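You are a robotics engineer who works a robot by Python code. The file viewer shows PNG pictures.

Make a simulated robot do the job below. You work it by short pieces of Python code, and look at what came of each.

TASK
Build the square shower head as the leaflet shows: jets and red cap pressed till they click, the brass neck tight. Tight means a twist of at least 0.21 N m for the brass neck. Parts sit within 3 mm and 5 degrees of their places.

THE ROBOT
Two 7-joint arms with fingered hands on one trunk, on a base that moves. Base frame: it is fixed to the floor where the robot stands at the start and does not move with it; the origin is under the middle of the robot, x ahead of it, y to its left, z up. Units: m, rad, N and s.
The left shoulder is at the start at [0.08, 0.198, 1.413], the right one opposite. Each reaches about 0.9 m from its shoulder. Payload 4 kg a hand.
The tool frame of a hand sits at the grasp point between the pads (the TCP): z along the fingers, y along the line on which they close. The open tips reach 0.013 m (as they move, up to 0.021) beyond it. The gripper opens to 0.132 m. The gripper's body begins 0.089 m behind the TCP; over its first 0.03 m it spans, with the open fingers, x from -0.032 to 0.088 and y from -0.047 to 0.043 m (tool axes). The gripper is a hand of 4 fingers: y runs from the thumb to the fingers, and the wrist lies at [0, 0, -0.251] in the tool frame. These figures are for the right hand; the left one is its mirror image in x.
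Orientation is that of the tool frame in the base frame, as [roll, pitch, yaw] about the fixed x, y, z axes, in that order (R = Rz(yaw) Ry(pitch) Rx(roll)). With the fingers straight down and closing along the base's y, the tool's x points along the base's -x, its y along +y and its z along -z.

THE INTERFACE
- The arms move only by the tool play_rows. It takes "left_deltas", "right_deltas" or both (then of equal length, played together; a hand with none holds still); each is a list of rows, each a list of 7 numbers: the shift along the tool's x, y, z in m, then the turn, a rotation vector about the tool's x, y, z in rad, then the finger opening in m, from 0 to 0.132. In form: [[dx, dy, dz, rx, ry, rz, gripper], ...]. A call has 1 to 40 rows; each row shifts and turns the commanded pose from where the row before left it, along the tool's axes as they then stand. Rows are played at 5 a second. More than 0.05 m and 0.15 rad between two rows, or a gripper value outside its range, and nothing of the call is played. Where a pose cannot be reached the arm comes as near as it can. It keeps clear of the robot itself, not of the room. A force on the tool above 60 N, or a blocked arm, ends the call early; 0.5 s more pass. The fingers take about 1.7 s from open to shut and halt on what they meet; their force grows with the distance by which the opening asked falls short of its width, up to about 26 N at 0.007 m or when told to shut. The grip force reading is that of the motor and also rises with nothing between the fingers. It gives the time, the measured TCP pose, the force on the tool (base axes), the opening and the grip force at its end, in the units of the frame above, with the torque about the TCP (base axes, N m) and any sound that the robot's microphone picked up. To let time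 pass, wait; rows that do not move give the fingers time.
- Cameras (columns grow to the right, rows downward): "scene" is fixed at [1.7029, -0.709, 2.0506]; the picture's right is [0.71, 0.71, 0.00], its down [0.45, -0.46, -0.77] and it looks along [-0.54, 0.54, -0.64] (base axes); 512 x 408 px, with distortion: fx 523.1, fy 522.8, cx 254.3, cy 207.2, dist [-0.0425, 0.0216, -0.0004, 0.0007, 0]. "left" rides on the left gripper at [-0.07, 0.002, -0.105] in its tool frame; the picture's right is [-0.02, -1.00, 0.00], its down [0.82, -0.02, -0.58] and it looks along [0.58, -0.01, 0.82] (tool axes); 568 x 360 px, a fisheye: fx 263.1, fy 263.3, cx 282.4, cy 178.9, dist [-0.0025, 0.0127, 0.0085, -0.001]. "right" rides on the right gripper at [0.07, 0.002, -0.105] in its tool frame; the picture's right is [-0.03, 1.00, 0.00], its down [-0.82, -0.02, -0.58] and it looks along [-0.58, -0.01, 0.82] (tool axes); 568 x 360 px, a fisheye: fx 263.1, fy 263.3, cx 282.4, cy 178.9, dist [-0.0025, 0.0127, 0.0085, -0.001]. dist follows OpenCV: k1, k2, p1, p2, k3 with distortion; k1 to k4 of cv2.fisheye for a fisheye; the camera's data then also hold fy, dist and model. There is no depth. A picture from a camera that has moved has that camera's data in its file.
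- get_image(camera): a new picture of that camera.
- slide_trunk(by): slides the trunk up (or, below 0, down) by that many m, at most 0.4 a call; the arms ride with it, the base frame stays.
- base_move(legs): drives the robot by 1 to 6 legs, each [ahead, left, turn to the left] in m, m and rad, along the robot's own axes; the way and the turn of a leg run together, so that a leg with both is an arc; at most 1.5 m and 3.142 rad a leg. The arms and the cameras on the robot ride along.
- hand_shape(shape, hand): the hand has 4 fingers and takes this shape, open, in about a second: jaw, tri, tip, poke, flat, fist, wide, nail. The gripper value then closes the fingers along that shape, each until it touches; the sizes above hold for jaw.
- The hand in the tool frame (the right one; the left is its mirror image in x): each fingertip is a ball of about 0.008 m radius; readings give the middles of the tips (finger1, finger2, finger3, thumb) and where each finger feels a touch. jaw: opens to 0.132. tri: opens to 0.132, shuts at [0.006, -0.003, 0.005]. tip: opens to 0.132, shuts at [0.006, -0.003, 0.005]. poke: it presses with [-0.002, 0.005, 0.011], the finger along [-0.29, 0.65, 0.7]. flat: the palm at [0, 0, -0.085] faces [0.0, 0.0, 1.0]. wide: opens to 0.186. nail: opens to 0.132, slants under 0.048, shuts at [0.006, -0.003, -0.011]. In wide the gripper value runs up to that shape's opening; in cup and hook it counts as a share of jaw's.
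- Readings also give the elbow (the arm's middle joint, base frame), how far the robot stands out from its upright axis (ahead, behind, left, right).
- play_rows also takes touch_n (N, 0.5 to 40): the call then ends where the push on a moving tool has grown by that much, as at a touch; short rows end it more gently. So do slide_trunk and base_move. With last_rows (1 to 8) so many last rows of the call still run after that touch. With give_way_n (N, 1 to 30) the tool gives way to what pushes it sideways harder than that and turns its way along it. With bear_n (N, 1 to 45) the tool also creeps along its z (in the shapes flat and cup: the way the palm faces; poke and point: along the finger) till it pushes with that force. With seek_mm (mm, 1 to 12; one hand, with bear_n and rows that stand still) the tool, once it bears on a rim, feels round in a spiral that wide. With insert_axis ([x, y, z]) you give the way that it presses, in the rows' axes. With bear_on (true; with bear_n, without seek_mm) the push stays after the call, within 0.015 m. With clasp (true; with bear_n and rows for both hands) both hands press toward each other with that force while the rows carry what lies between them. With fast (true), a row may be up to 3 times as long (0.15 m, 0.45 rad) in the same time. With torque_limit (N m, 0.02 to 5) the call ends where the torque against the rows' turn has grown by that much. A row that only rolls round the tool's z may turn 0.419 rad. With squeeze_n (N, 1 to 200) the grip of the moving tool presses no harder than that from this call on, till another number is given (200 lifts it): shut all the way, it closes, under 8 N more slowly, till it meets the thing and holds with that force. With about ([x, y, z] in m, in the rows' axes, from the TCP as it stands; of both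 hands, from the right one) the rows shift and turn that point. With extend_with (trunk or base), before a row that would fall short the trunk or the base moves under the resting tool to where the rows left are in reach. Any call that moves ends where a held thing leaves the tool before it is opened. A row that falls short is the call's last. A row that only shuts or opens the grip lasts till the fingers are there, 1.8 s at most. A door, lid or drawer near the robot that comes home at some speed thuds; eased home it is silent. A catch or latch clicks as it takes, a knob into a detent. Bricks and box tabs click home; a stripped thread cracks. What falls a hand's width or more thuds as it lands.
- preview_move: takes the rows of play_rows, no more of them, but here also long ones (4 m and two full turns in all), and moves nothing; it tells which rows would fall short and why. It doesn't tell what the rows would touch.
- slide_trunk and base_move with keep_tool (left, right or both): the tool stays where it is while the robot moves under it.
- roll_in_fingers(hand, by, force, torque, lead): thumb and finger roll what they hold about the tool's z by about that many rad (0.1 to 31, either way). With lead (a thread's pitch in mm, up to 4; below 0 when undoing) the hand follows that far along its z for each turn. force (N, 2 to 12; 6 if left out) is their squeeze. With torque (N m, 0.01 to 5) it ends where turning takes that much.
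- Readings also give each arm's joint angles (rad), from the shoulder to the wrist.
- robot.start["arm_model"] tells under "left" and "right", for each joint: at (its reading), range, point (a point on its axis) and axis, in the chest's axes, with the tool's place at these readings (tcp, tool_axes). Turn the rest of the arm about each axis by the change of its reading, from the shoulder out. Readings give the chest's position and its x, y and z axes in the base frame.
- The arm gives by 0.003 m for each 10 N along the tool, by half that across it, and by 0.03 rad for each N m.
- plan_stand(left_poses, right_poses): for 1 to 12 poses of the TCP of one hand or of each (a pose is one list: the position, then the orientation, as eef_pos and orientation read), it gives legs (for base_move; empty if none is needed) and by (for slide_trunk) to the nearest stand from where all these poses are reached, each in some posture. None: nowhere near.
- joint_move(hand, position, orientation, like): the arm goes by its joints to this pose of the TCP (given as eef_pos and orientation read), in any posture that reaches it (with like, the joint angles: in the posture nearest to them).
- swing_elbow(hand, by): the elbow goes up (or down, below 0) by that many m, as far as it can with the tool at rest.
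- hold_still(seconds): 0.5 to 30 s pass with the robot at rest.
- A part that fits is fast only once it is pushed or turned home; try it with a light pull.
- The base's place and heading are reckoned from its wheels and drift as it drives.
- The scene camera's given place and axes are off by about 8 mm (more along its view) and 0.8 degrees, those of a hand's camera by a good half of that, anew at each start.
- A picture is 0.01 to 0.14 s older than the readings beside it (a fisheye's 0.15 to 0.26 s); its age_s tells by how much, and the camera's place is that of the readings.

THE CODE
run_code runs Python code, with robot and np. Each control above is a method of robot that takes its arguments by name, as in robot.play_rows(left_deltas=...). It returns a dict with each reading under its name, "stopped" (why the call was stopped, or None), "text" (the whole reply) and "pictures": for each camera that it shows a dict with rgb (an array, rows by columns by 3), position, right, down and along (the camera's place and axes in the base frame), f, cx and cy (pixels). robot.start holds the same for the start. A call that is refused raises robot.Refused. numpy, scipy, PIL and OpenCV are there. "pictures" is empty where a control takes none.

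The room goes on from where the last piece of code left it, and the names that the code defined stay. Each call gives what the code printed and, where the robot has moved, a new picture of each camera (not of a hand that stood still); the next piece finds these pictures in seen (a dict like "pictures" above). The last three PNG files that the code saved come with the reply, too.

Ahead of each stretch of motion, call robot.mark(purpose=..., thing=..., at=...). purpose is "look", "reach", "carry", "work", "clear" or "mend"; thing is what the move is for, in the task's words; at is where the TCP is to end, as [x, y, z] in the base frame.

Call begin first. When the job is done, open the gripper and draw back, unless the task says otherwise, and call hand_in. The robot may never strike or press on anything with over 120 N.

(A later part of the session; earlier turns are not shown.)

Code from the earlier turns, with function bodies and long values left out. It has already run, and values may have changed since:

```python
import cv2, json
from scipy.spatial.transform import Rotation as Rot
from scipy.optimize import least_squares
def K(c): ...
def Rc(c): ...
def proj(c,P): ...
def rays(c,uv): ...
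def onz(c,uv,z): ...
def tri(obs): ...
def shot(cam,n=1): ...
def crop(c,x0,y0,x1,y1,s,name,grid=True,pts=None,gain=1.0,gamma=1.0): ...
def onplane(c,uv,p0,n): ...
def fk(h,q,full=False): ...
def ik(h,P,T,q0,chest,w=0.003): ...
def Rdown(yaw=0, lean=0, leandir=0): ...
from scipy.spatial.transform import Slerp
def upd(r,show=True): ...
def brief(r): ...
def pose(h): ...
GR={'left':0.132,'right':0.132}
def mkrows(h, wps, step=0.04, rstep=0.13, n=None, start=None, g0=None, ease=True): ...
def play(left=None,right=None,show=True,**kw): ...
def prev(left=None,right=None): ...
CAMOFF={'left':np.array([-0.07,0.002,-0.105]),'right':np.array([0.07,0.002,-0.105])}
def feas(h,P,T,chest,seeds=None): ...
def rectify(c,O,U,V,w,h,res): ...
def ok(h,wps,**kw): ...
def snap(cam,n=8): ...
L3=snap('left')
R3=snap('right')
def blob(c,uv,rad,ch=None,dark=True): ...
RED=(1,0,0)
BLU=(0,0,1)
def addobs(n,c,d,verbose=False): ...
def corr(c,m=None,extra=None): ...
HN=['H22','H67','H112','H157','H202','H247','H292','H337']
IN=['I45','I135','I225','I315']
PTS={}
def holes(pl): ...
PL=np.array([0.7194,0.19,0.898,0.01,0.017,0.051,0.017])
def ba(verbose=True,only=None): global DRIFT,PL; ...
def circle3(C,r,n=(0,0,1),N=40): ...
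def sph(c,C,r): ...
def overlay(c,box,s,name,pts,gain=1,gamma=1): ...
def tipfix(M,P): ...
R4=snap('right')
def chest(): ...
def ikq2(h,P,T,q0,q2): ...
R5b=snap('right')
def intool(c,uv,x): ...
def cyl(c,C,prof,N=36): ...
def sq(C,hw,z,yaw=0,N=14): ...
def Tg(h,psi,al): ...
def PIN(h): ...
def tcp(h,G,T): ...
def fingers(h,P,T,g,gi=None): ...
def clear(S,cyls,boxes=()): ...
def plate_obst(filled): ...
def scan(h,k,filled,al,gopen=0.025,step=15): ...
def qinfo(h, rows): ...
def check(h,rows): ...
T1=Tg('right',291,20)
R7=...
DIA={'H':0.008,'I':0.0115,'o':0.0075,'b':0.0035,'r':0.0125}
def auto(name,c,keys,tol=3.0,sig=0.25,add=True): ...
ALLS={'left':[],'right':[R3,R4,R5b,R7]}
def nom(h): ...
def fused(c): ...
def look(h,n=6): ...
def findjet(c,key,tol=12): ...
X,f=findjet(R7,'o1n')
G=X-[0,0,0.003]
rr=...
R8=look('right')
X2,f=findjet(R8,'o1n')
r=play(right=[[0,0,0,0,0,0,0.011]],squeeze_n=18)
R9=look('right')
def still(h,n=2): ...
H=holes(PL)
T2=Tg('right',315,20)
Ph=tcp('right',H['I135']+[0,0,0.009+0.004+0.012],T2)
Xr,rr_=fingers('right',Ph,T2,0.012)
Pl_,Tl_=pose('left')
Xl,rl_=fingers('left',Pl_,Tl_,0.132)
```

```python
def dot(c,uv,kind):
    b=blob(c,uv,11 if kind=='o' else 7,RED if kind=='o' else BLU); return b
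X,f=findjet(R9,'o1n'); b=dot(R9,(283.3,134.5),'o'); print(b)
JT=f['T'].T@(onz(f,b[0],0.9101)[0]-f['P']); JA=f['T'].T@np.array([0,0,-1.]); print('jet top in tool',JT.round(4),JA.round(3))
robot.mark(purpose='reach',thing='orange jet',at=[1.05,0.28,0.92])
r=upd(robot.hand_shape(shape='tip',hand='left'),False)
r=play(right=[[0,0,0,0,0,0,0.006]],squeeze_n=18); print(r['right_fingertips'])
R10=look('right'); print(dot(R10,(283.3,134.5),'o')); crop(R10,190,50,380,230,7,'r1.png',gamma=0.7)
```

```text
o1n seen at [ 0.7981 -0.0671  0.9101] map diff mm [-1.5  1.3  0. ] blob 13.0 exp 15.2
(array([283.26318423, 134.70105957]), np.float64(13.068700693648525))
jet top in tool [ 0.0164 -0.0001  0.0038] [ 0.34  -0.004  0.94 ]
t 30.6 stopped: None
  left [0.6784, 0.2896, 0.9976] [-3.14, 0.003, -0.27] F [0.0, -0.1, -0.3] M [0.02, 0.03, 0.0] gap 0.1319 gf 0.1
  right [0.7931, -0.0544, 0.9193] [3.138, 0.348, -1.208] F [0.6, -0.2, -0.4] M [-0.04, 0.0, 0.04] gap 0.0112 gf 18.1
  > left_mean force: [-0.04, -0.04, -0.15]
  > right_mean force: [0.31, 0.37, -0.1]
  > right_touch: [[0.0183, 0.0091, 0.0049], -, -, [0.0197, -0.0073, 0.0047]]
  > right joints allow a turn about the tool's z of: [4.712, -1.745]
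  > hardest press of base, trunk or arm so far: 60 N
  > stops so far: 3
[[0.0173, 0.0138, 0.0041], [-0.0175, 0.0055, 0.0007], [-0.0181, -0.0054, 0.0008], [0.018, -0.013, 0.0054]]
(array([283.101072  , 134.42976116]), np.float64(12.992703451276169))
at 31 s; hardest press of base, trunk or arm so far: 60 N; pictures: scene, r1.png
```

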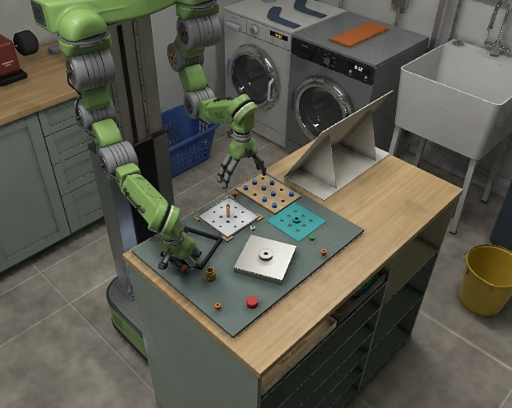

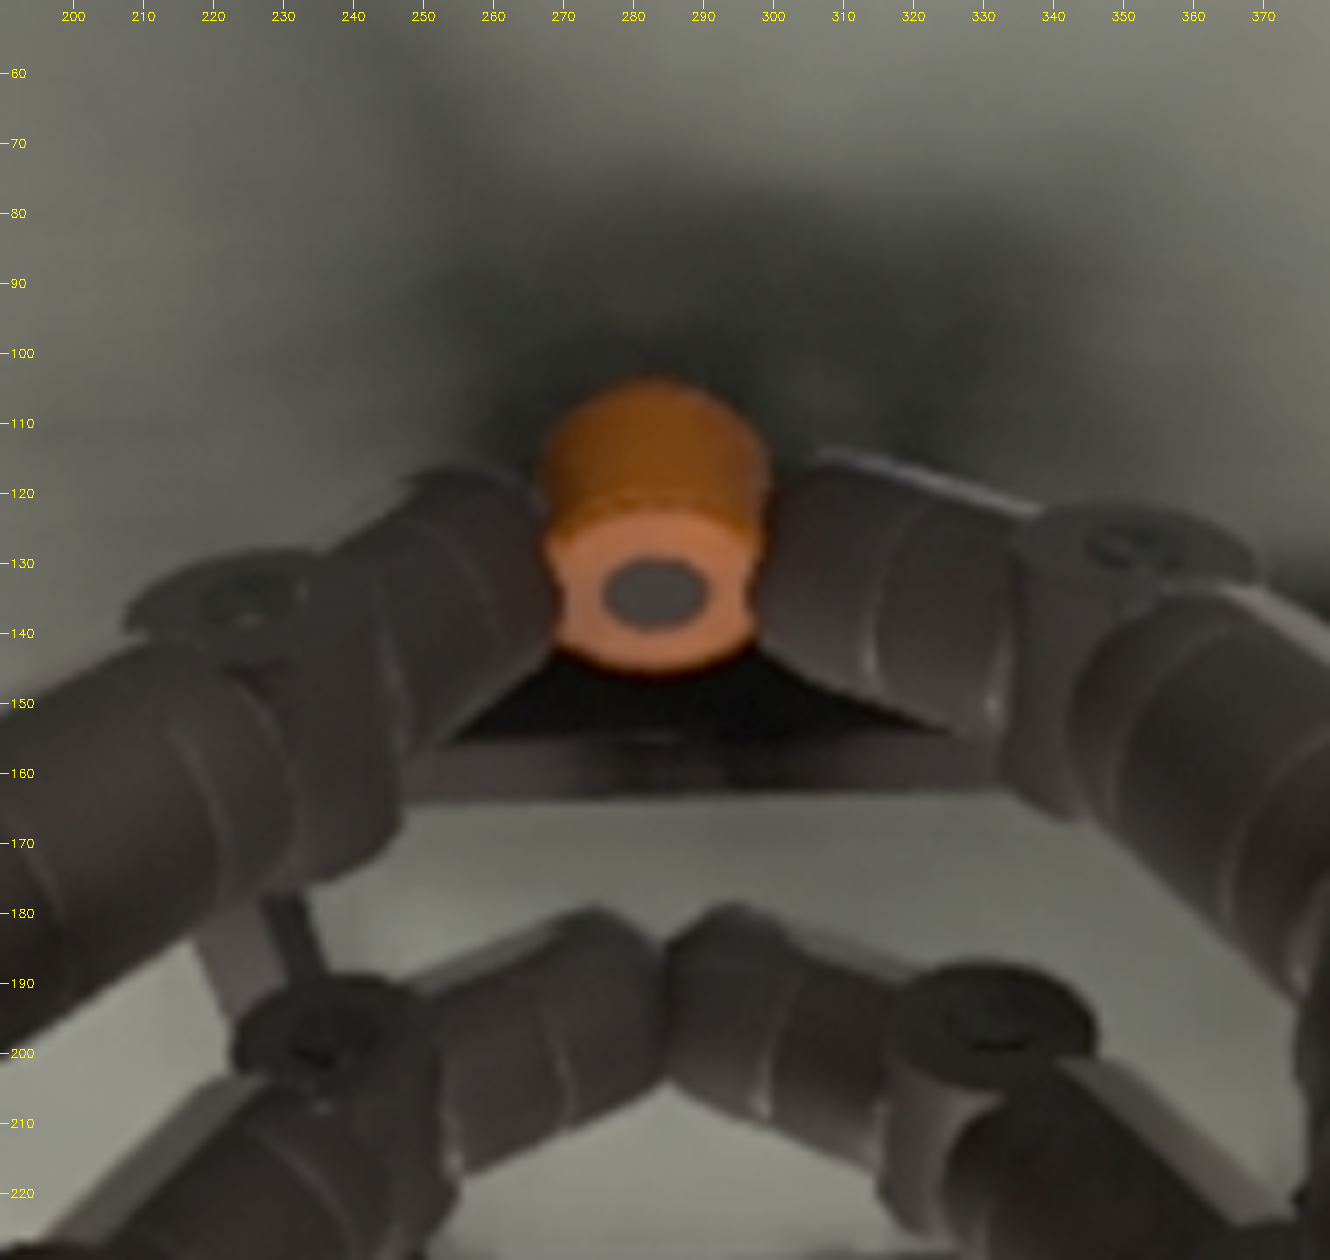

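```python
def both(wl,wr,step=0.04,rstep=0.12,pad=1,**kw):
    n=max(len(mkrows('left',wl,step,rstep)),len(mkrows('right',wr,step,rstep)))
    rl=mkrows('left',wl,step,rstep,n=n); rr=mkrows('right',wr,step,rstep,n=n)
    return rl+[[0]*6+[rl[-1][6]]]*pad, rr+[[0]*6+[rr[-1][6]]]*pad
def smooth(wps,start,rounds=2):
    # cut the corners of a path of (P,T,g) waypoints
    W=[(np.array(start[0],float),start[1],start[2])]+[(np.array(w[0],float),w[1],w[2]) for w in wps]
    def mix(a,b,u): return (a[0]+(b[0]-a[0])*u,Slerp([0,1],Rot.from_matrix(np.array([a[1],b[1]])))(u).as_matrix(),a[2]+(b[2]-a[2])*u)
    for k in range(rounds):
        N=[W[0]]
        for i in range(1,len(W)-1):
            r_=0.02/(2**k)
            N.append(mix(W[i],W[i-1],min(0.4,r_/max(np.linalg.norm(W[i][0]-W[i-1][0]),1e-6)))); N.append(mix(W[i],W[i+1],min(0.4,r_/max(np.linalg.norm(W[i][0]-W[i+1][0]),1e-6))))
        W=N+[W[-1]]
    return W[1:]
def cur(h): return (*pose(h),GR[h])
T2=Tg('right',315,20); P0,_=pose('right')
Pup=H['I135']+[0,0,0.016+0.062]-T2@JT
wr=smooth([(P0+[0,0,0.045],T1,0.006),((Pup+P0)/2*[1,1,0]+[0,0,Pup[2]],Tg('right',303,20),0.006),(Pup,T2,0.006)],cur('right'))
T3=Tg('left',190,22); Pl3=tcp('left',PTS['o3']+[0,0,0.024],T3); Pl0,Tl0=pose('left')
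wl=smooth([((0.93,0.285,0.985),T3,0.028),(Pl3,T3,0.028)],cur('left'))
rl,rr=both(wl,wr,step=0.035)
if check('left',rl) and check('right',rr):
    robot.mark(purpose='carry',thing='orange jet',at=(H['I135']+[0,0,0.012]-T2@JT).tolist())
    r=play(left=rl,right=rr); print(r['left_joint angles'],r['right_joint angles'])
    R11=look('right'); L4=look('left')
    crop(R11,150,0,420,240,5,'r1.png',gamma=0.8,pts=proj(fused(R11),list(H.values()))); crop(L4,150,0,420,240,4,'l1.png',pts=proj(fused(L4),[PTS['o3']]))
```

```text
14 rows; every row is in reach | q end [-0.14  0.67  0.15  0.83  0.33 -1.54 -0.79] min q2 -0.66 max|q6| 2.83 err 0.0000
14 rows; every row is in reach | q end [-0.55 -0.36  1.2   1.04  2.5   2.52 -1.12] min q2 -0.48 max|q6| 2.59 err 0.0000
t 34.0 stopped: None
  left [1.0642, 0.2838, 0.946] [-3.14, -0.381, 0.179] F [0.6, 0.8, -0.3] M [-0.02, 0.0, -0.01] gap 0.0298 gf 0.1
  right [0.6898, 0.2164, 0.9874] [3.137, 0.348, -0.786] F [0.1, -1.1, -0.2] M [0.01, 0.01, 0.01] gap 0.0112 gf 18.2
  > right_touch: [[0.0181, 0.0093, 0.0052], -, -, [0.0195, -0.0084, 0.0052]]
  > left joints allow a turn about the tool's z of: [2.094, -3.84]
  > right joints allow a turn about the tool's z of: [4.363, -1.92]
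  > hardest press of base, trunk or arm so far: 60 N
  > stops so far: 3
[-0.141, 0.634, 0.25, 0.752, 0.316, -1.515, -0.791] [-0.553, -0.346, 1.148, 1.091, 2.477, 2.559, -1.14]
at 34 s; hardest press of base, trunk or arm so far: 60 N; pictures: scene, right, left, r1.png, l1.png
```

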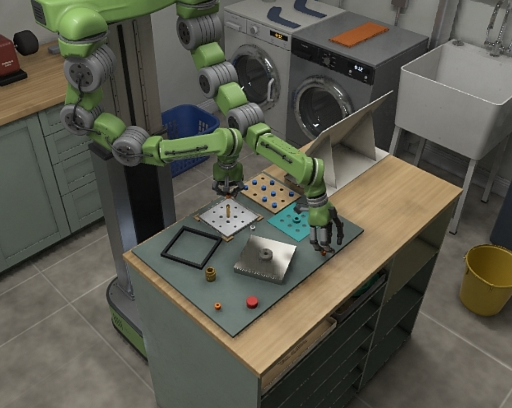

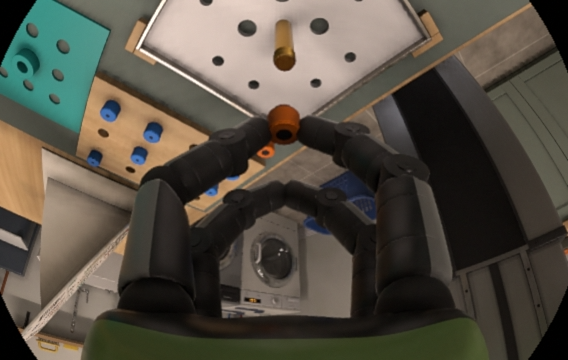

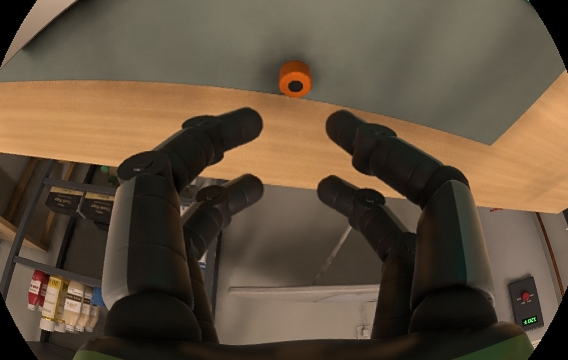

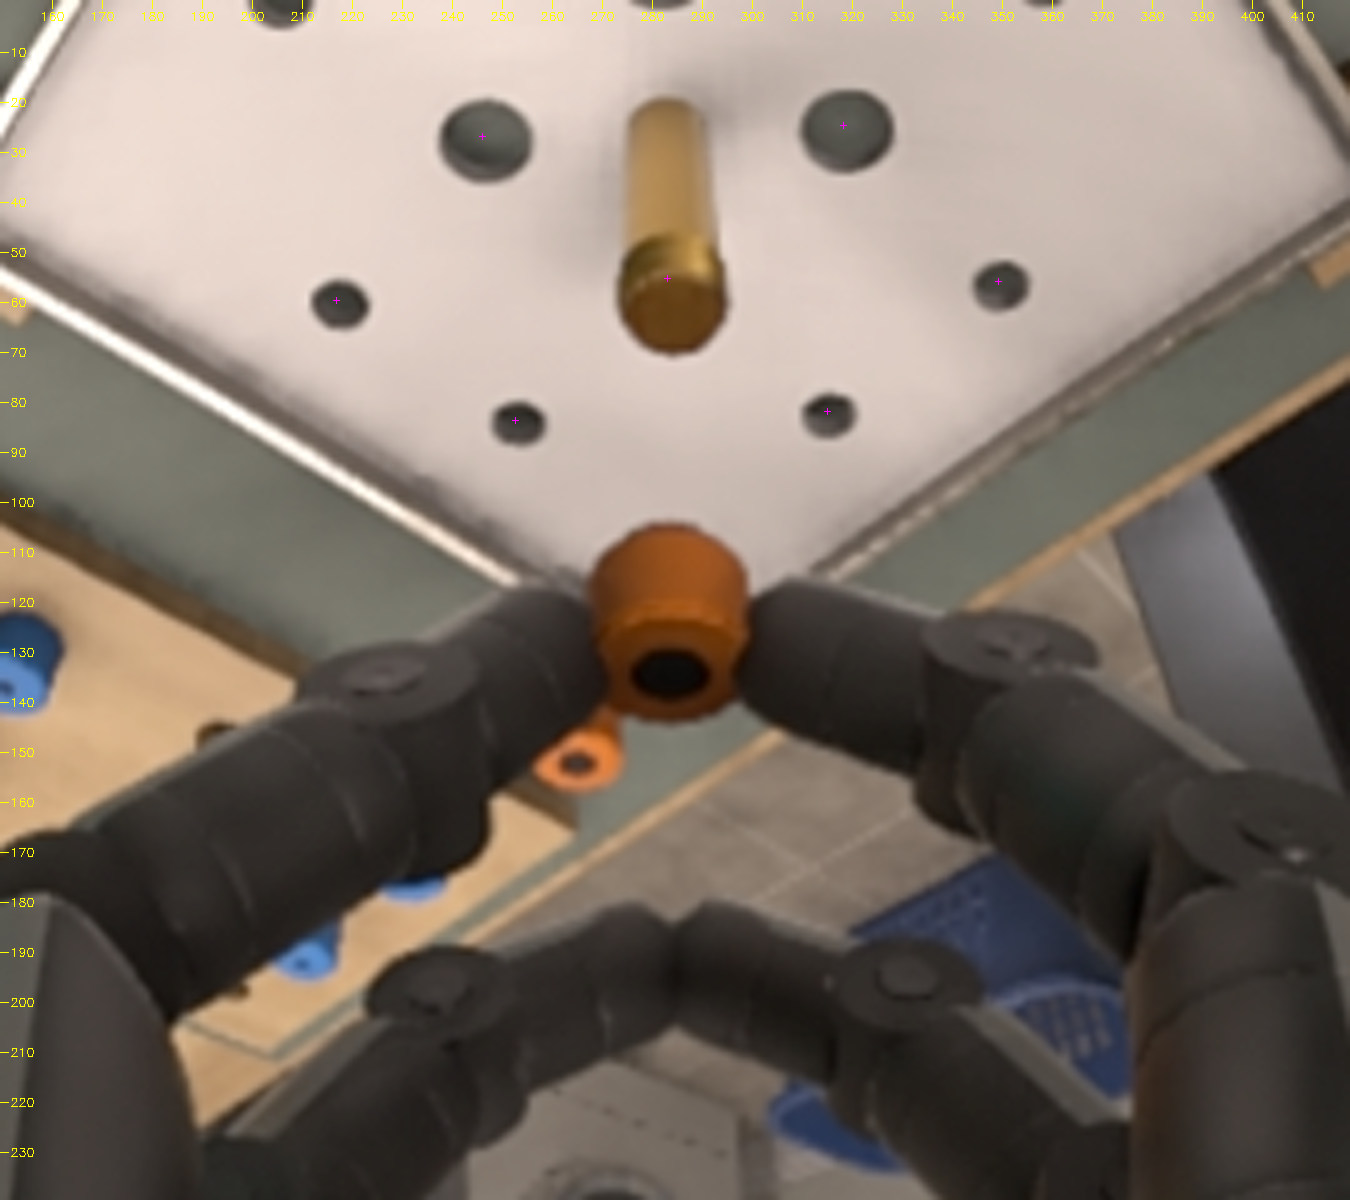

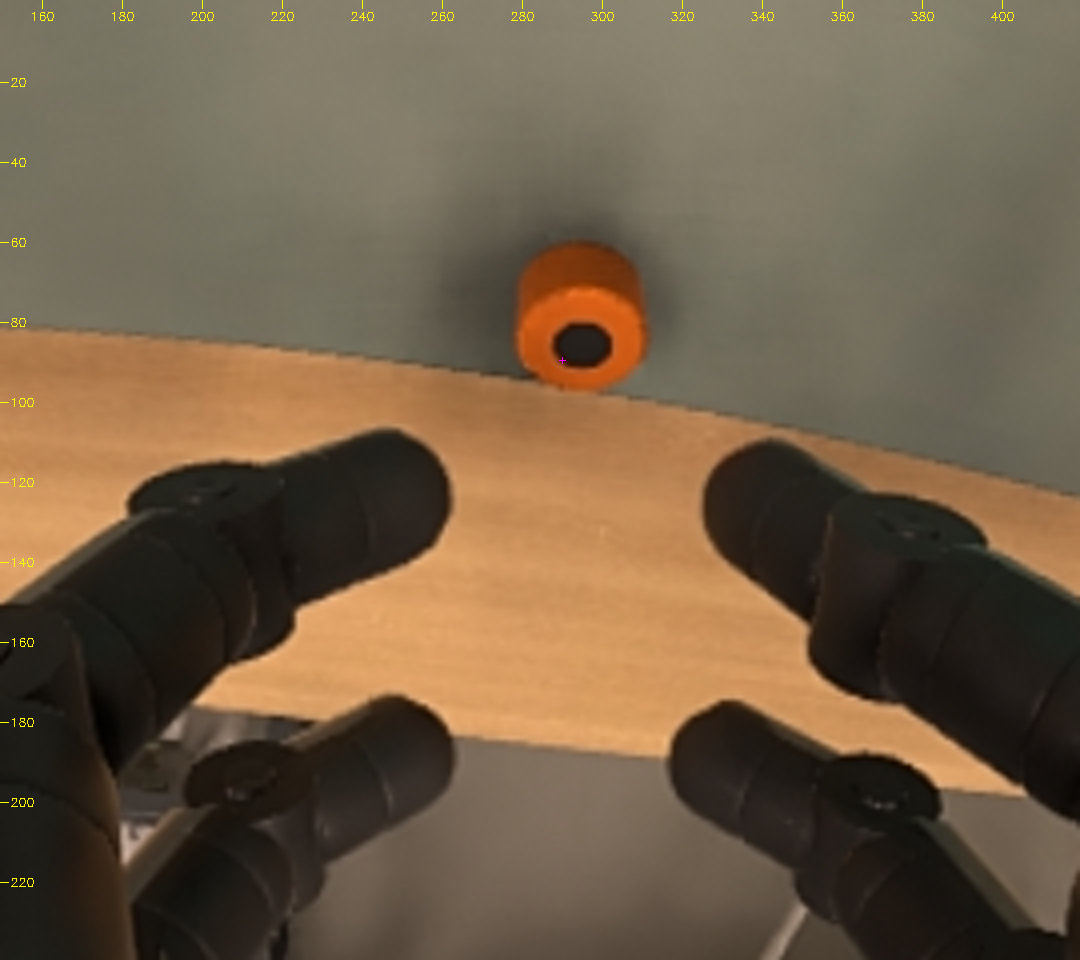

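```python
def sample(im,uv): return cv2.remap(im,uv[...,0].astype(np.float32),uv[...,1].astype(np.float32),cv2.INTER_CUBIC,borderMode=cv2.BORDER_REPLICATE)
def edges(c,uv,nrm,w=3.0,minc=12):
    im=c['f32']; s=np.linspace(-w,w,25); prof=sample(im,uv[:,None,:]+s[None,:,None]*nrm[:,None,:])
    lum=np.array([0.3,0.59,0.11]); off=np.zeros(len(uv)); okk=np.zeros(len(uv),bool)
    for i,p in enumerate(prof):
        a=p[:3].mean(0); b=p[-3:].mean(0); d=b-a
        if np.linalg.norm(d)<minc: continue
        u=(p@lum-a@lum)/(d@lum) if abs(d@lum)>max(minc,0.3*np.linalg.norm(d)) else (p-a)@d/(d@d)
        g=np.gradient(u); j=np.argmax(g); cr=np.where((u[:-1]<0.5)&(u[1:]>=0.5))[0]
        if len(cr)==0: continue
        k=cr[np.argmin(np.abs(cr-j))]; off[i]=s[k]+(0.5-u[k])/(u[k+1]-u[k])*(s[1]-s[0]); okk[i]=True
    return off,okk
def toolcam(h):
    p,R=nom(h); c=dict(ALLS[h][-1]); c['position']=p; c['right'],c['down'],c['along']=R; return corr(c)
JG={'o':(0.0085,0.012,0.00375),'b':(0.008,0.012,0.00175)}
def arcs(cam,top,ax,spec):
    v=cam['position']-top; e1=v-(v@ax)*ax; e1/=np.linalg.norm(e1); e2=np.cross(ax,e1); out=[];tg=[]
    for r_,d,a0,a1,n in spec:
        t=np.radians(np.linspace(a0,a1,n)); 
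        out.append(top+ax*d+r_*(np.cos(t)[:,None]*e1+np.sin(t)[:,None]*e2)); tg.append(top+ax*d+r_*(np.cos(t+0.01)[:,None]*e1+np.sin(t+0.01)[:,None]*e2))
    uv=proj(cam,np.vstack(out)); t=proj(cam,np.vstack(tg))-uv; t/=np.linalg.norm(t,axis=1)[:,None]
    return uv,np.c_[t[:,1],-t[:,0]]
def fitcyl(c,cam,top0,ax0,spec,sdepth=0.0002,stilt=0.1,w=(3,2.5,2)):
    ray=top0-cam['position']; ray/=np.linalg.norm(ray); b1=np.cross(ax0,[0,1,0]); b1/=np.linalg.norm(b1); b2=np.cross(ax0,b1)
    def un(x):
        a=ax0+x[3]*b1+x[4]*b2; return top0+x[:3],a/np.linalg.norm(a)
    x=np.zeros(5)
    for ww in w:
        uv,n=arcs(cam,*un(x),spec); off,okk=edges(c,uv,n,ww); tg=uv+off[:,None]*n
        def f(x): return np.r_[((arcs(cam,*un(x),spec)[0]-tg)*n).sum(1)[okk]/0.3,(x[:3]@ray)/sdepth,x[3:]/stilt]
        r=least_squares(f,x,x_scale=[1e-3]*3+[0.05]*2,loss='soft_l1'); x=r.x
    return (*un(x),np.sqrt(np.mean(r.fun[:-3]**2))*0.3,okk.mean(),arcs(cam,*un(x),spec)[0])
def jetspec(kind,held=True):
    R,h,rd=JG[kind]; return [(rd,0,0,345,24),(R,h,-65,65,20),(R,0,140 if held else 100,220 if held else 260,12)]
def inhand(c,kind,top0,ax0,**kw):
    cam=toolcam(c['hand']); b=dot(c,proj(cam,top0)[0],kind)
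    if b is not None:
        d=rays(cam,b[0])[0]; top0=cam['position']+d*np.linalg.norm(top0-cam['position'])
    return fitcyl(c,cam,top0,ax0,jetspec(kind),**kw)
for c in (R8,R9,R10,R11):
    for sd in (0.0002,0.005):
        t,a,e,fr,uv=inhand(c,'o',JT,JA,sdepth=sd); print(sd,(t*1000).round(2),'tilt',np.degrees(a-JA).round(1),'rms',round(e,2),fr,'stem',((t+a*0.016)*1000).round(2))
overlay(R11,(250,90,320,160),14,'r1.png',uv)
def platefit(c,keys=None,tol=4.0,verbose=True):
    f=fused(c); got={}
    for k in keys or HN+IN:
        P=PTS[k]; uv=proj(f,P)[0]; D=np.linalg.norm(P-f['position']); d=DIA[k[0]]/D*263
        if not(3<uv[0]<565 and 3<uv[1]<357): continue
        b=blob(c,uv,int(d*0.5+4),{'o':RED,'b':BLU}.get(k[0]))
        if b is None: continue
        ex=d*np.sqrt(abs((P-f['position'])[2])/D)
        if np.linalg.norm(b[0]-uv)<tol and 0.85<b[1]/ex<1.2: got[k]=b[0]
    ks=list(got); X=np.array([PTS[k] for k in ks]); U=np.array([got[k] for k in ks])
    def g(x): return np.r_[((proj(corr(f,np.zeros(6),x),X)-U)/0.15).ravel(),x[:3]/0.0007,x[3:]/0.002]
    r=least_squares(g,np.zeros(6),x_scale=1e-3,loss='soft_l1'); x=r.x
    if verbose: print('platefit',ks,'rms',round(np.sqrt(np.mean(r.fun[:-6]**2))*0.15,2),'shift',(x*1000).round(1))
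    f2=corr(f,np.zeros(6),x); f2['P']=f['P']+x[:3]; f2['T']=Rot.from_rotvec(x[3:]).as_matrix()@f['T']; f2['got']=got
    return f2
f=platefit(R11)
```

```text
0.0002 [15.8  -0.53  3.91] tilt [ 2.7 -0.1 -1.1] rms 0.32 1.0 stem [22.01 -0.63 18.66]
0.005 [15.34 -0.54  4.98] tilt [ 2.8 -0.2 -1.1] rms 0.32 1.0 stem [21.55 -0.66 19.72]
0.0002 [16.47 -0.09  3.73] tilt [ 2.7 -0.2 -1.1] rms 0.35 1.0 stem [22.68 -0.23 18.47]
0.005 [16.65 -0.09  3.32] tilt [ 2.7 -0.3 -1.1] rms 0.34 1.0 stem [22.86 -0.23 18.06]
0.0002 [16.57 -0.19  3.81] tilt [ 3.  -0.2 -1.2] rms 0.33 1.0 stem [22.86 -0.33 18.53]
0.005 [16.67 -0.19  3.58] tilt [ 3.1 -0.2 -1.2] rms 0.33 1.0 stem [22.97 -0.32 18.28]
0.0002 [16.58 -0.    3.87] tilt [ 4.2  0.1 -1.7] rms 0.51 1.0 stem [23.19 -0.04 18.44]
0.005 [16.61 -0.    3.8 ] tilt [ 4.2  0.1 -1.7] rms 0.51 1.0 stem [23.23 -0.03 18.37]
platefit ['H67', 'H112', 'H157', 'H202', 'I45', 'I225'] rms 0.09 shift [ 0.9 -0.2 -0.1  0.1  0.  -0.2]
at 34 s; hardest press of base, trunk or arm so far: 60 N; pictures: r1.png
```

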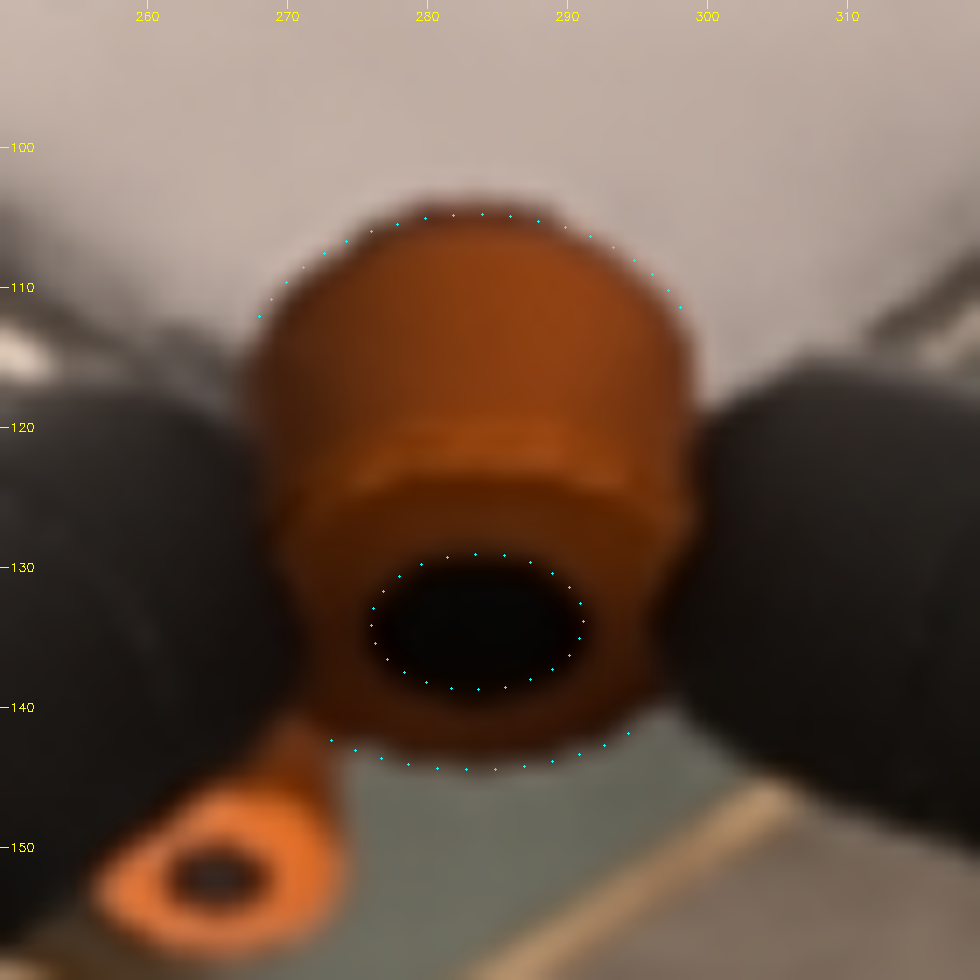

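```python
def jetspec(kind,held=True):
    R,h,rd=JG[kind]; return [(rd,0,0,345,24),(R,h,-65,65,20)]
for hh,rd in ((0.012,0.00375),(0.0125,0.00375),(0.013,0.00375)):
    JG['o']=(0.0085,hh,rd)
    for c in (R8,R9,R10,R11):
        t,a,e,fr,uv=inhand(c,'o',JT,JA); print(hh,(t*1000).round(2),'tilt',np.degrees(a-JA).round(1),'rms',round(e,2),fr,'stem',((t+a*0.016)*1000).round(2))
```

```text
0.012 [16.03 -0.52  3.34] tilt [ 0.5 -0.3 -0.2] rms 0.23 1.0 stem [21.6  -0.67 18.34]
0.012 [17.28 -0.09  1.76] tilt [ 0.6 -0.2 -0.2] rms 0.23 1.0 stem [22.88 -0.21 16.75]
0.012 [17.18 -0.18  2.3 ] tilt [ 1.  -0.  -0.4] rms 0.24 1.0 stem [22.9  -0.25 17.24]
0.012 [1.727e+01 1.000e-02 2.110e+00] tilt [ 1.3 -0.  -0.5] rms 0.47 1.0 stem [23.07 -0.06 17.02]
0.0125 [15.9  -0.53  3.51] tilt [-1.4 -0.4  0.5] rms 0.19 1.0 stem [20.94 -0.7  18.69]
0.0125 [16.57 -0.1   3.18] tilt [-0.3 -0.1  0.1] rms 0.23 1.0 stem [21.94 -0.19 18.26]
0.0125 [16.59 -0.19  3.46] tilt [-0.1  0.1  0. ] rms 0.22 1.0 stem [22.02 -0.23 18.51]
0.0125 [16.63 -0.    3.41] tilt [ 0.4  0.  -0.2] rms 0.44 1.0 stem [22.2  -0.06 18.41]
0.013 [15.83 -0.54  3.58] tilt [-3.4 -0.5  1.1] rms 0.21 1.0 stem [20.34 -0.74 18.93]
0.013 [16.34 -0.11  3.58] tilt [-1.8 -0.1  0.6] rms 0.19 1.0 stem [21.28 -0.19 18.8 ]
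0.013 [16.43 -0.19  3.69] tilt [-1.7  0.1  0.6] rms 0.16 1.0 stem [21.39 -0.22 18.9 ]
0.013 [16.45 -0.    3.69] tilt [-1.   0.   0.3] rms 0.37 1.0 stem [21.63 -0.07 18.83]
at 34 s; hardest press of base, trunk or arm so far: 60 N; pictures: none, as the robot has not moved
```

```python
JG['o']=(0.0085,0.0125,0.00375); JG['b']=(0.008,0.0125,0.00175)
def stemtip(c,kind,JT,JA):
    t,a,e,fr,uv=inhand(c,kind,JT,JA,sdepth=0.00003)
    print('in hand top',(t*1000).round(2),'tilt deg',np.degrees(a-JA).round(1),'rms',round(e,2)); return t+a*0.0165,t,a
S,t_,a_=stemtip(R11,'o',JT,JA)
tgt=PTS['I135']+[0,0,0.006]
rr=mkrows('right',[(tgt-T2@S,T2,0.006)],step=0.015,start=(f['P'],f['T']))+still('right',1)
robot.mark(purpose='carry',thing='orange jet',at=(PTS['I135']-[0,0,0.004]-T2@S).tolist())
r=play(right=rr)
R12=look('right'); f=platefit(R12); print('stem over hole mm',((f['P']+f['T']@S-PTS['I135'])*1000).round(2))
crop(R12,150,0,420,240,5,'r1.png',gamma=0.8,pts=proj(f,list(H.values())))
```

```text
in hand top [16.45 -0.    3.81] tilt deg [ 0.7  0.  -0.3] rms 0.45
t 35.5 stopped: None
  left [1.0641, 0.284, 0.946] [-3.14, -0.381, 0.179] F [0.6, 0.1, 0.2] M [0.02, 0.03, 0.01] gap 0.0298 gf 0.1
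  right [0.6875, 0.2152, 0.9295] [-3.138, 0.351, -0.785] F [1.0, 0.6, 0.6] M [-0.01, -0.01, 0.01] gap 0.0112 gf 17.8
  > right_touch: [[0.0179, 0.0089, 0.0047], -, -, [0.0188, -0.0081, 0.0049]]
  > right joints allow a turn about the tool's z of: [4.189, -2.094]
  > hardest press of base, trunk or arm so far: 60 N
  > stops so far: 3
platefit ['H22', 'H67', 'H202', 'H247', 'I45', 'I225', 'I315'] rms 0.09 shift [ 0.7 -0.3  0.9 -0.5  1.4 -0.7]
stem over hole mm [-1.17 -0.6   5.85]
at 36 s; hardest press of base, trunk or arm so far: 60 N; pictures: scene, right, r1.png
```

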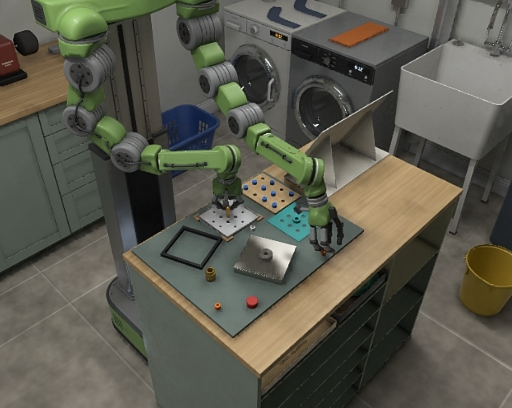

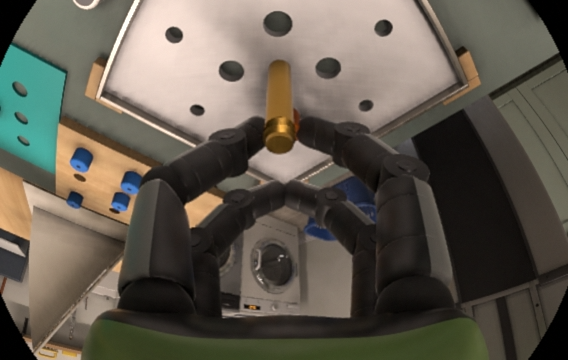

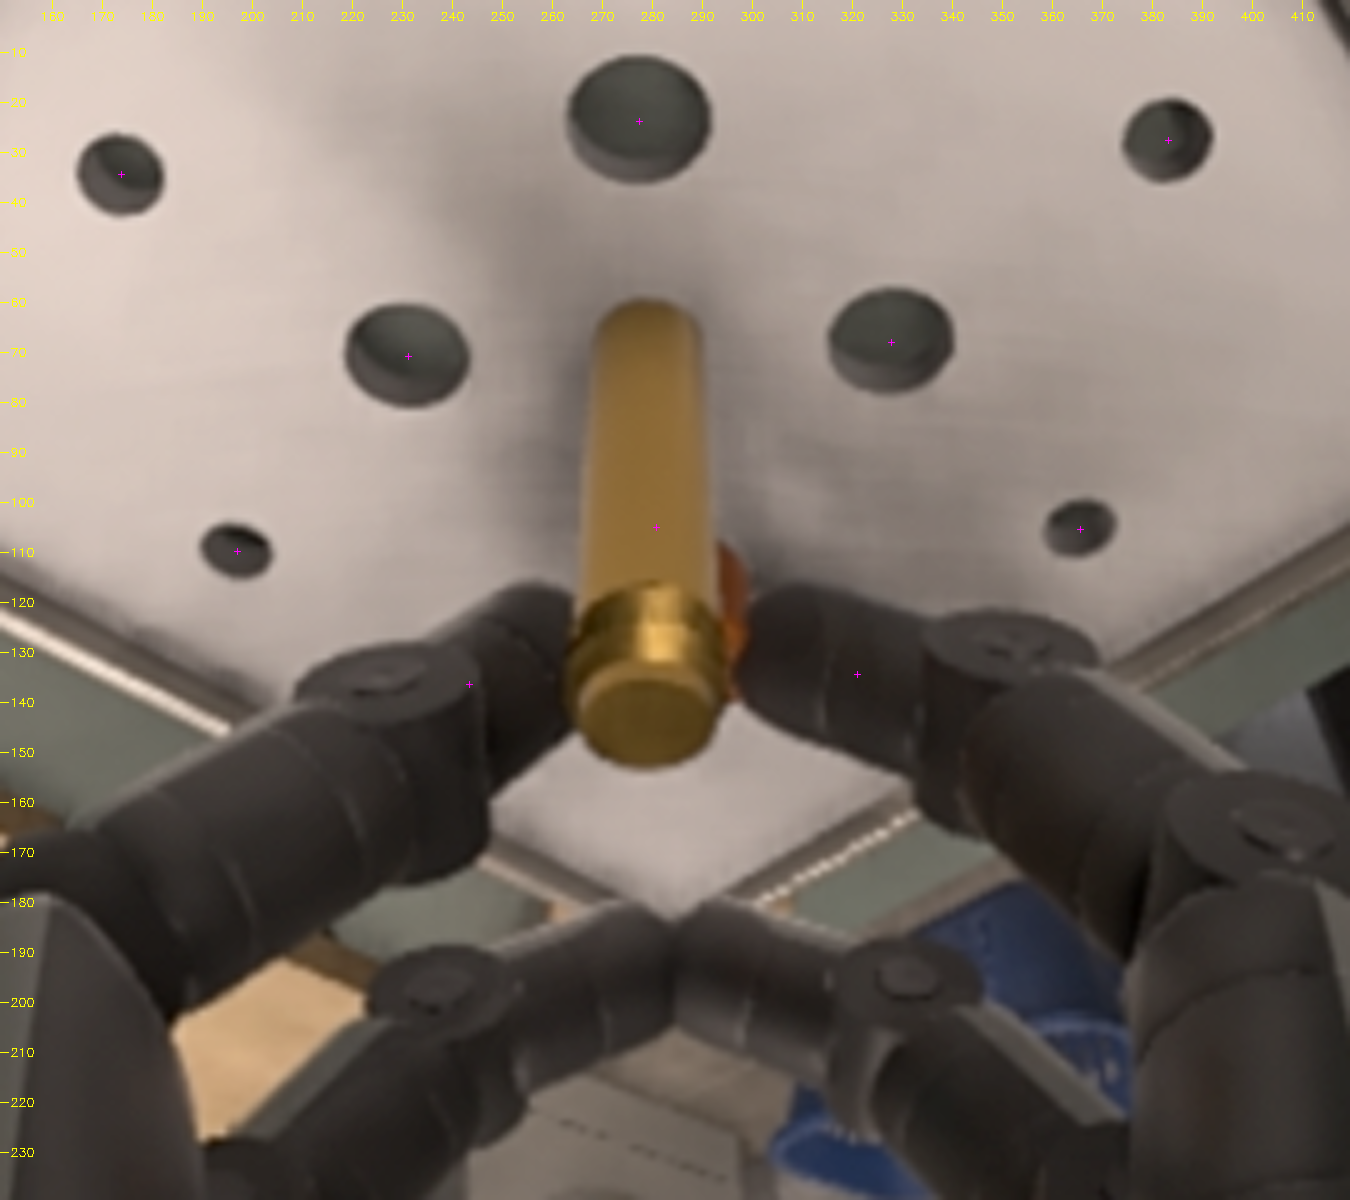

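```python
def wrows(h,T,ds,g=None): return [[*map(float,T.T@np.array(d,float)),0,0,0,GR[h] if g is None else g] for d in ds]
e=f['P']+f['T']@S-PTS['I135']
rr=wrows('right',f['T'],[(-e[0],-e[1],-0.002)]+[(0,0,-0.0015)]*7)
robot.mark(purpose='work',thing='orange jet',at=(PTS['I135']-[0,0,0.004]-T2@S).tolist())
r=play(right=rr,touch_n=6)
R13=look('right'); f=platefit(R13); print('stem over hole mm',((f['P']+f['T']@S-PTS['I135'])*1000).round(2))
crop(R13,200,40,370,200,8,'r1.png',gamma=0.8)
```

```text
t 37.5 stopped: stopped in row 8 (right hand): the force on the tool changed by as much as was asked; the commanded pose now lies on the row's line, as far along as the tool got
  left [1.0643, 0.2841, 0.9458] [-3.14, -0.381, 0.179] F [0.3, -0.4, 0.4] M [-0.01, 0.01, -0.02] gap 0.0298 gf 0.1
  right [0.6877, 0.2159, 0.9236] [-3.138, 0.347, -0.782] F [0.2, -0.3, 1.6] M [-0.04, -0.02, -0.02] gap 0.0112 gf 18.1
  > right_touch: [[0.0181, 0.0088, 0.0049], -, -, [0.0182, -0.0079, 0.004]]
  > right joints allow a turn about the tool's z of: [4.189, -2.094]
  > hardest press of base, trunk or arm so far: 60 N
  > stops so far: 3
  > stopped in row 8 (right hand): the force on the tool changed by as much as was asked; the commanded pose now lies on the row's line, as far along as the tool got
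platefit ['H202'] rms 0.02 shift [ 1.1 -0.3 -1.4  0.2 -0.2  0.3]
stem over hole mm [-0.47  0.5  -2.39]
at 38 s; hardest press of base, trunk or arm so far: 60 N; pictures: scene, right, r1.png
```

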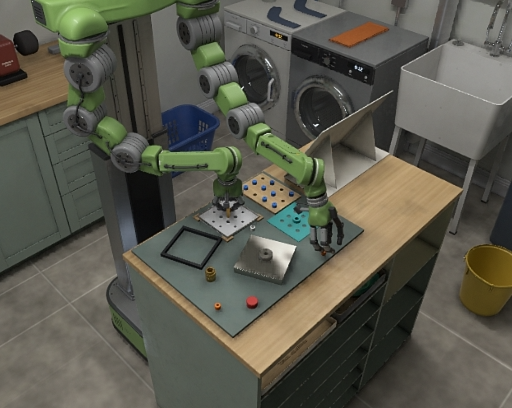

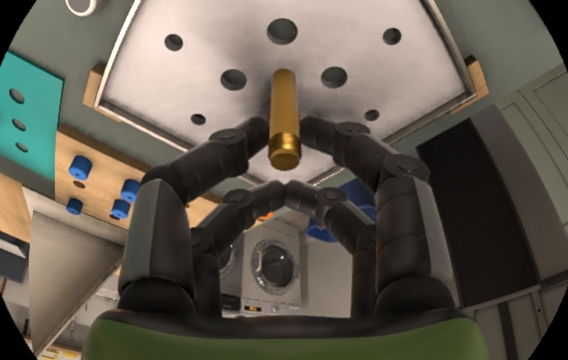

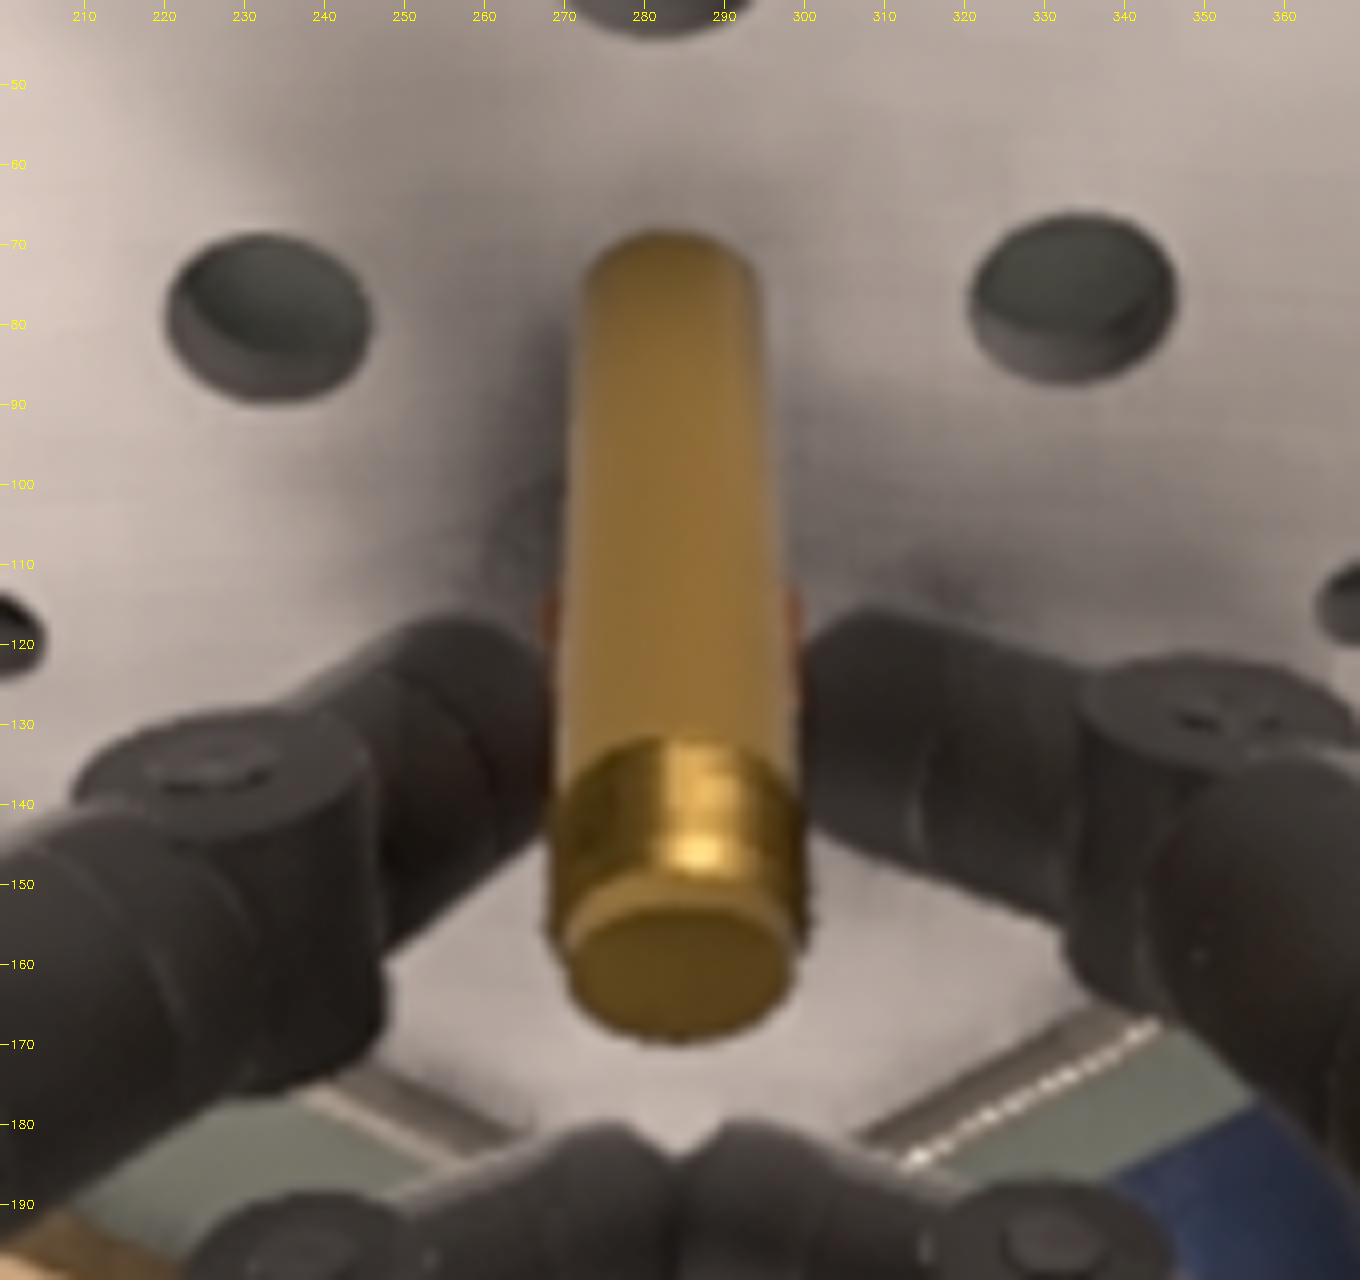

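```python
f=platefit(R13,tol=8); print('stem over hole mm',((f['P']+f['T']@S-PTS['I135'])*1000).round(2))
ff=fused(R13); print(R13['P'],ff['P'],R13['position'],R12['position'],R13['age_s'])
for k in ('I45','I225','I315','H22','H67','H202','H247'):
    uv=proj(ff,PTS[k])[0]; print(k,uv.round(1),blob(R13,uv,16 if k[0]=='I' else 12))
```

```text
platefit ['H67', 'H202'] rms 0.04 shift [ 2.4 -0.7 -0.3 -0.9  0.6 -1.4]
stem over hole mm [ 0.79  0.04 -1.22]
[0.6877 0.2159 0.9236] [0.68793557 0.21637722 0.92357127] [0.7578 0.1438 0.9991] [0.7577 0.1422 1.005 ] 0.231
I45 [230.5  75.6] None
I225 [331.6  73. ] (array([333.7967128 ,  77.11880552]), np.float64(24.13738169337618))
I315 [279.2  26.6] None
H22 [170.1  37.5] None
H67 [195.1 115.7] (array([197.95409755, 118.99142209]), np.float64(12.895705938352691))
H202 [370.1 111.6] (array([371.35046419, 114.75128942]), np.float64(12.649259640589726))
H247 [390.   31.3] None
at 38 s; hardest press of base, trunk or arm so far: 60 N; pictures: none, as the robot has not moved
```

```python
def blob2(c,uv,d,ch=None):
    b=None
    for rad in (int(d*0.5+4),int(d*0.5+7),int(d*0.5+10)):
        b=blob(c,uv,rad,ch)
        if b is not None: break
    if b is None: return None
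    return blob(c,b[0],int(d*0.5+4),ch) or b
def platefit(c,keys=None,tol=7.0,verbose=True,sp=0.001):
    f=fused(c); got={}
    for k in keys or HN+IN:
        P=PTS[k]; uv=proj(f,P)[0]; D=np.linalg.norm(P-f['position']); d=DIA[k[0]]/D*263
        if not(3<uv[0]<565 and 3<uv[1]<357): continue
        b=blob2(c,uv,d,{'o':RED,'b':BLU}.get(k[0]))
        if b is None: continue
        ex=d*np.sqrt(abs((P-f['position'])[2])/D)
        if np.linalg.norm(b[0]-uv)<tol and 0.85<b[1]/ex<1.2: got[k]=b[0]
    ks=list(got); X=np.array([PTS[k] for k in ks]); U=np.array([got[k] for k in ks])
    def g(x): return np.r_[((proj(corr(f,np.zeros(6),x),X)-U)/0.15).ravel(),x[:3]/sp,x[3:]/0.002]
    r=least_squares(g,np.zeros(6),x_scale=1e-3,loss='soft_l1'); x=r.x
    if verbose: print('platefit',ks,'rms',round(np.sqrt(np.mean(r.fun[:-6]**2))*0.15,2),'shift',(x*1000).round(1))
    f2=corr(f,np.zeros(6),x); f2['P']=f['P']+x[:3]; f2['T']=Rot.from_rotvec(x[3:]).as_matrix()@f['T']; f2['got']=got
    return f2
for c in (R12,R13):
    f=platefit(c); print('stem over hole mm',((f['P']+f['T']@S-PTS['I135'])*1000).round(2))
crop(R12,60,0,500,130,3,'r1.png'); crop(R13,60,0,500,130,3,'r2.png')
```

```text
platefit ['H22', 'H67', 'H202', 'H247', 'I45', 'I225', 'I315'] rms 0.1 shift [ 0.7 -0.4  0.9 -0.5  1.5 -0.6]
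stem over hole mm [-1.21 -0.69  5.87]
platefit ['H22', 'H67', 'H202', 'H247', 'I45', 'I225', 'I315'] rms 0.13 shift [ 2.4 -0.6 -0.3  0.   1.  -1.9]
stem over hole mm [ 0.77  0.09 -1.29]
at 38 s; hardest press of base, trunk or arm so far: 60 N; pictures: r1.png, r2.png
```

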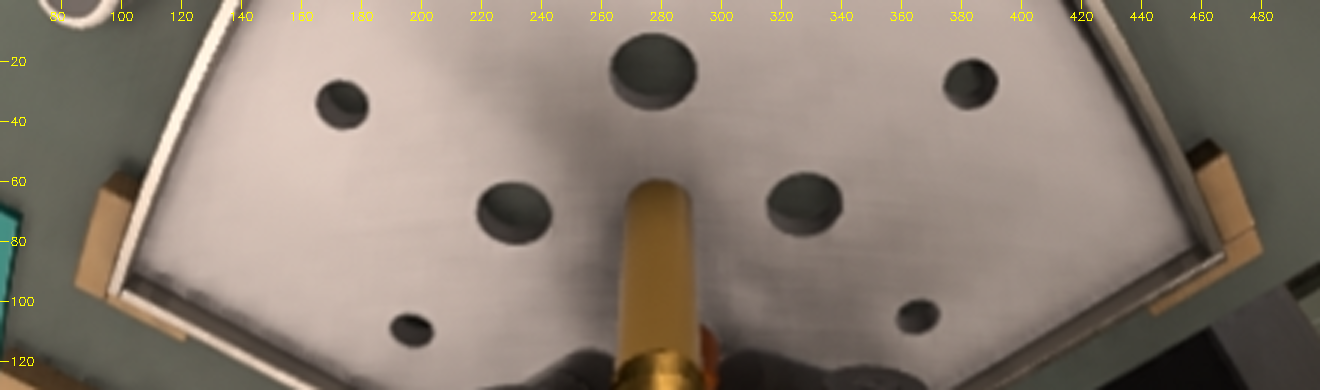

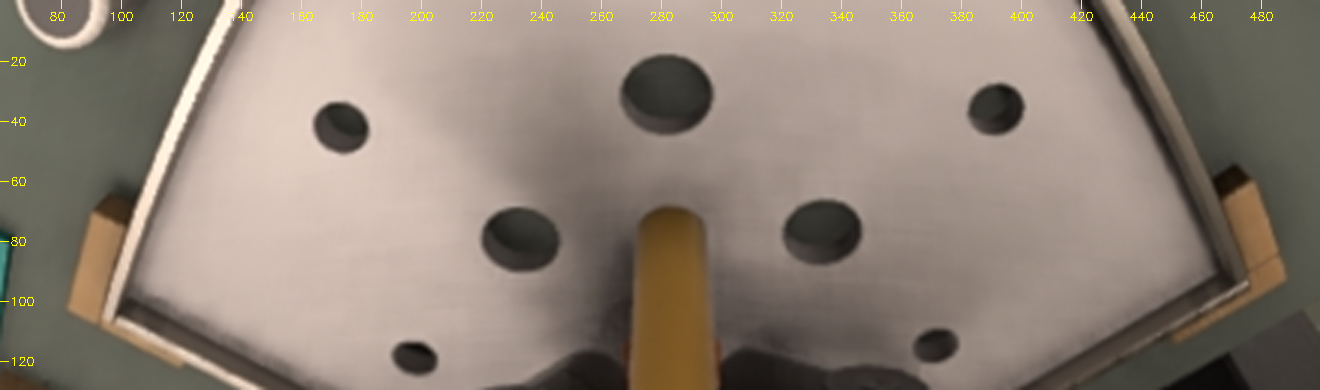

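```python
r=play(right=wrows('right',f['T'],[(-0.0007,-0.0001,0)]),show=False)
ax=[float(v) for v in f['T'].T@np.array([0,0,-1.])]
r=play(right=still('right',3),bear_n=20,seek_mm=2,insert_axis=ax)
R14=look('right'); f=platefit(R14); print('stem over hole mm',((f['P']+f['T']@S-PTS['I135'])*1000).round(2))
crop(R14,200,40,370,200,8,'r1.png',gamma=0.8)
```

```text
t 42.0 stopped: stopped in row 3 (right hand): it sank and bears again, or is held from two sides; the commanded pose is now the measured one
  left [1.0647, 0.2838, 0.9459] [-3.14, -0.381, 0.179] F [0.2, -0.5, 0.5] M [-0.01, 0.04, 0.0] gap 0.0298 gf 0.0
  right [0.6875, 0.2193, 0.9162] [3.138, 0.202, -0.809] F [-2.7, 0.2, 3.4] M [-0.06, -0.02, -0.01] gap 0.0112 gf 17.9
  > left_mean force: [-0.13, 0.02, -0.06]
  > right_mean force: [-1.48, 0.29, 9.01]
  > right_touch: [[0.0188, 0.0087, 0.0062], -, -, [0.0192, -0.008, 0.0068]]
  > right joints allow a turn about the tool's z of: [4.014, -2.269]
  > the right tool went since the first touch: [-0.0008, 0.0029, -0.0069]
  > heard: snap
  > hardest press of base, trunk or arm so far: 60 N
  > stops so far: 3
  > stopped in row 3 (right hand): it sank and bears again, or is held from two sides; the commanded pose is now the measured one
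platefit ['H22', 'H67', 'H202', 'H247', 'I45', 'I225', 'I315'] rms 0.11 shift [-0.3 -1.  -0.9  0.8 -1.  -2. ]
stem over hole mm [ 0.25 -0.24 -6.55]
at 42 s; hardest press of base, trunk or arm so far: 60 N; pictures: scene, right, r1.png
```

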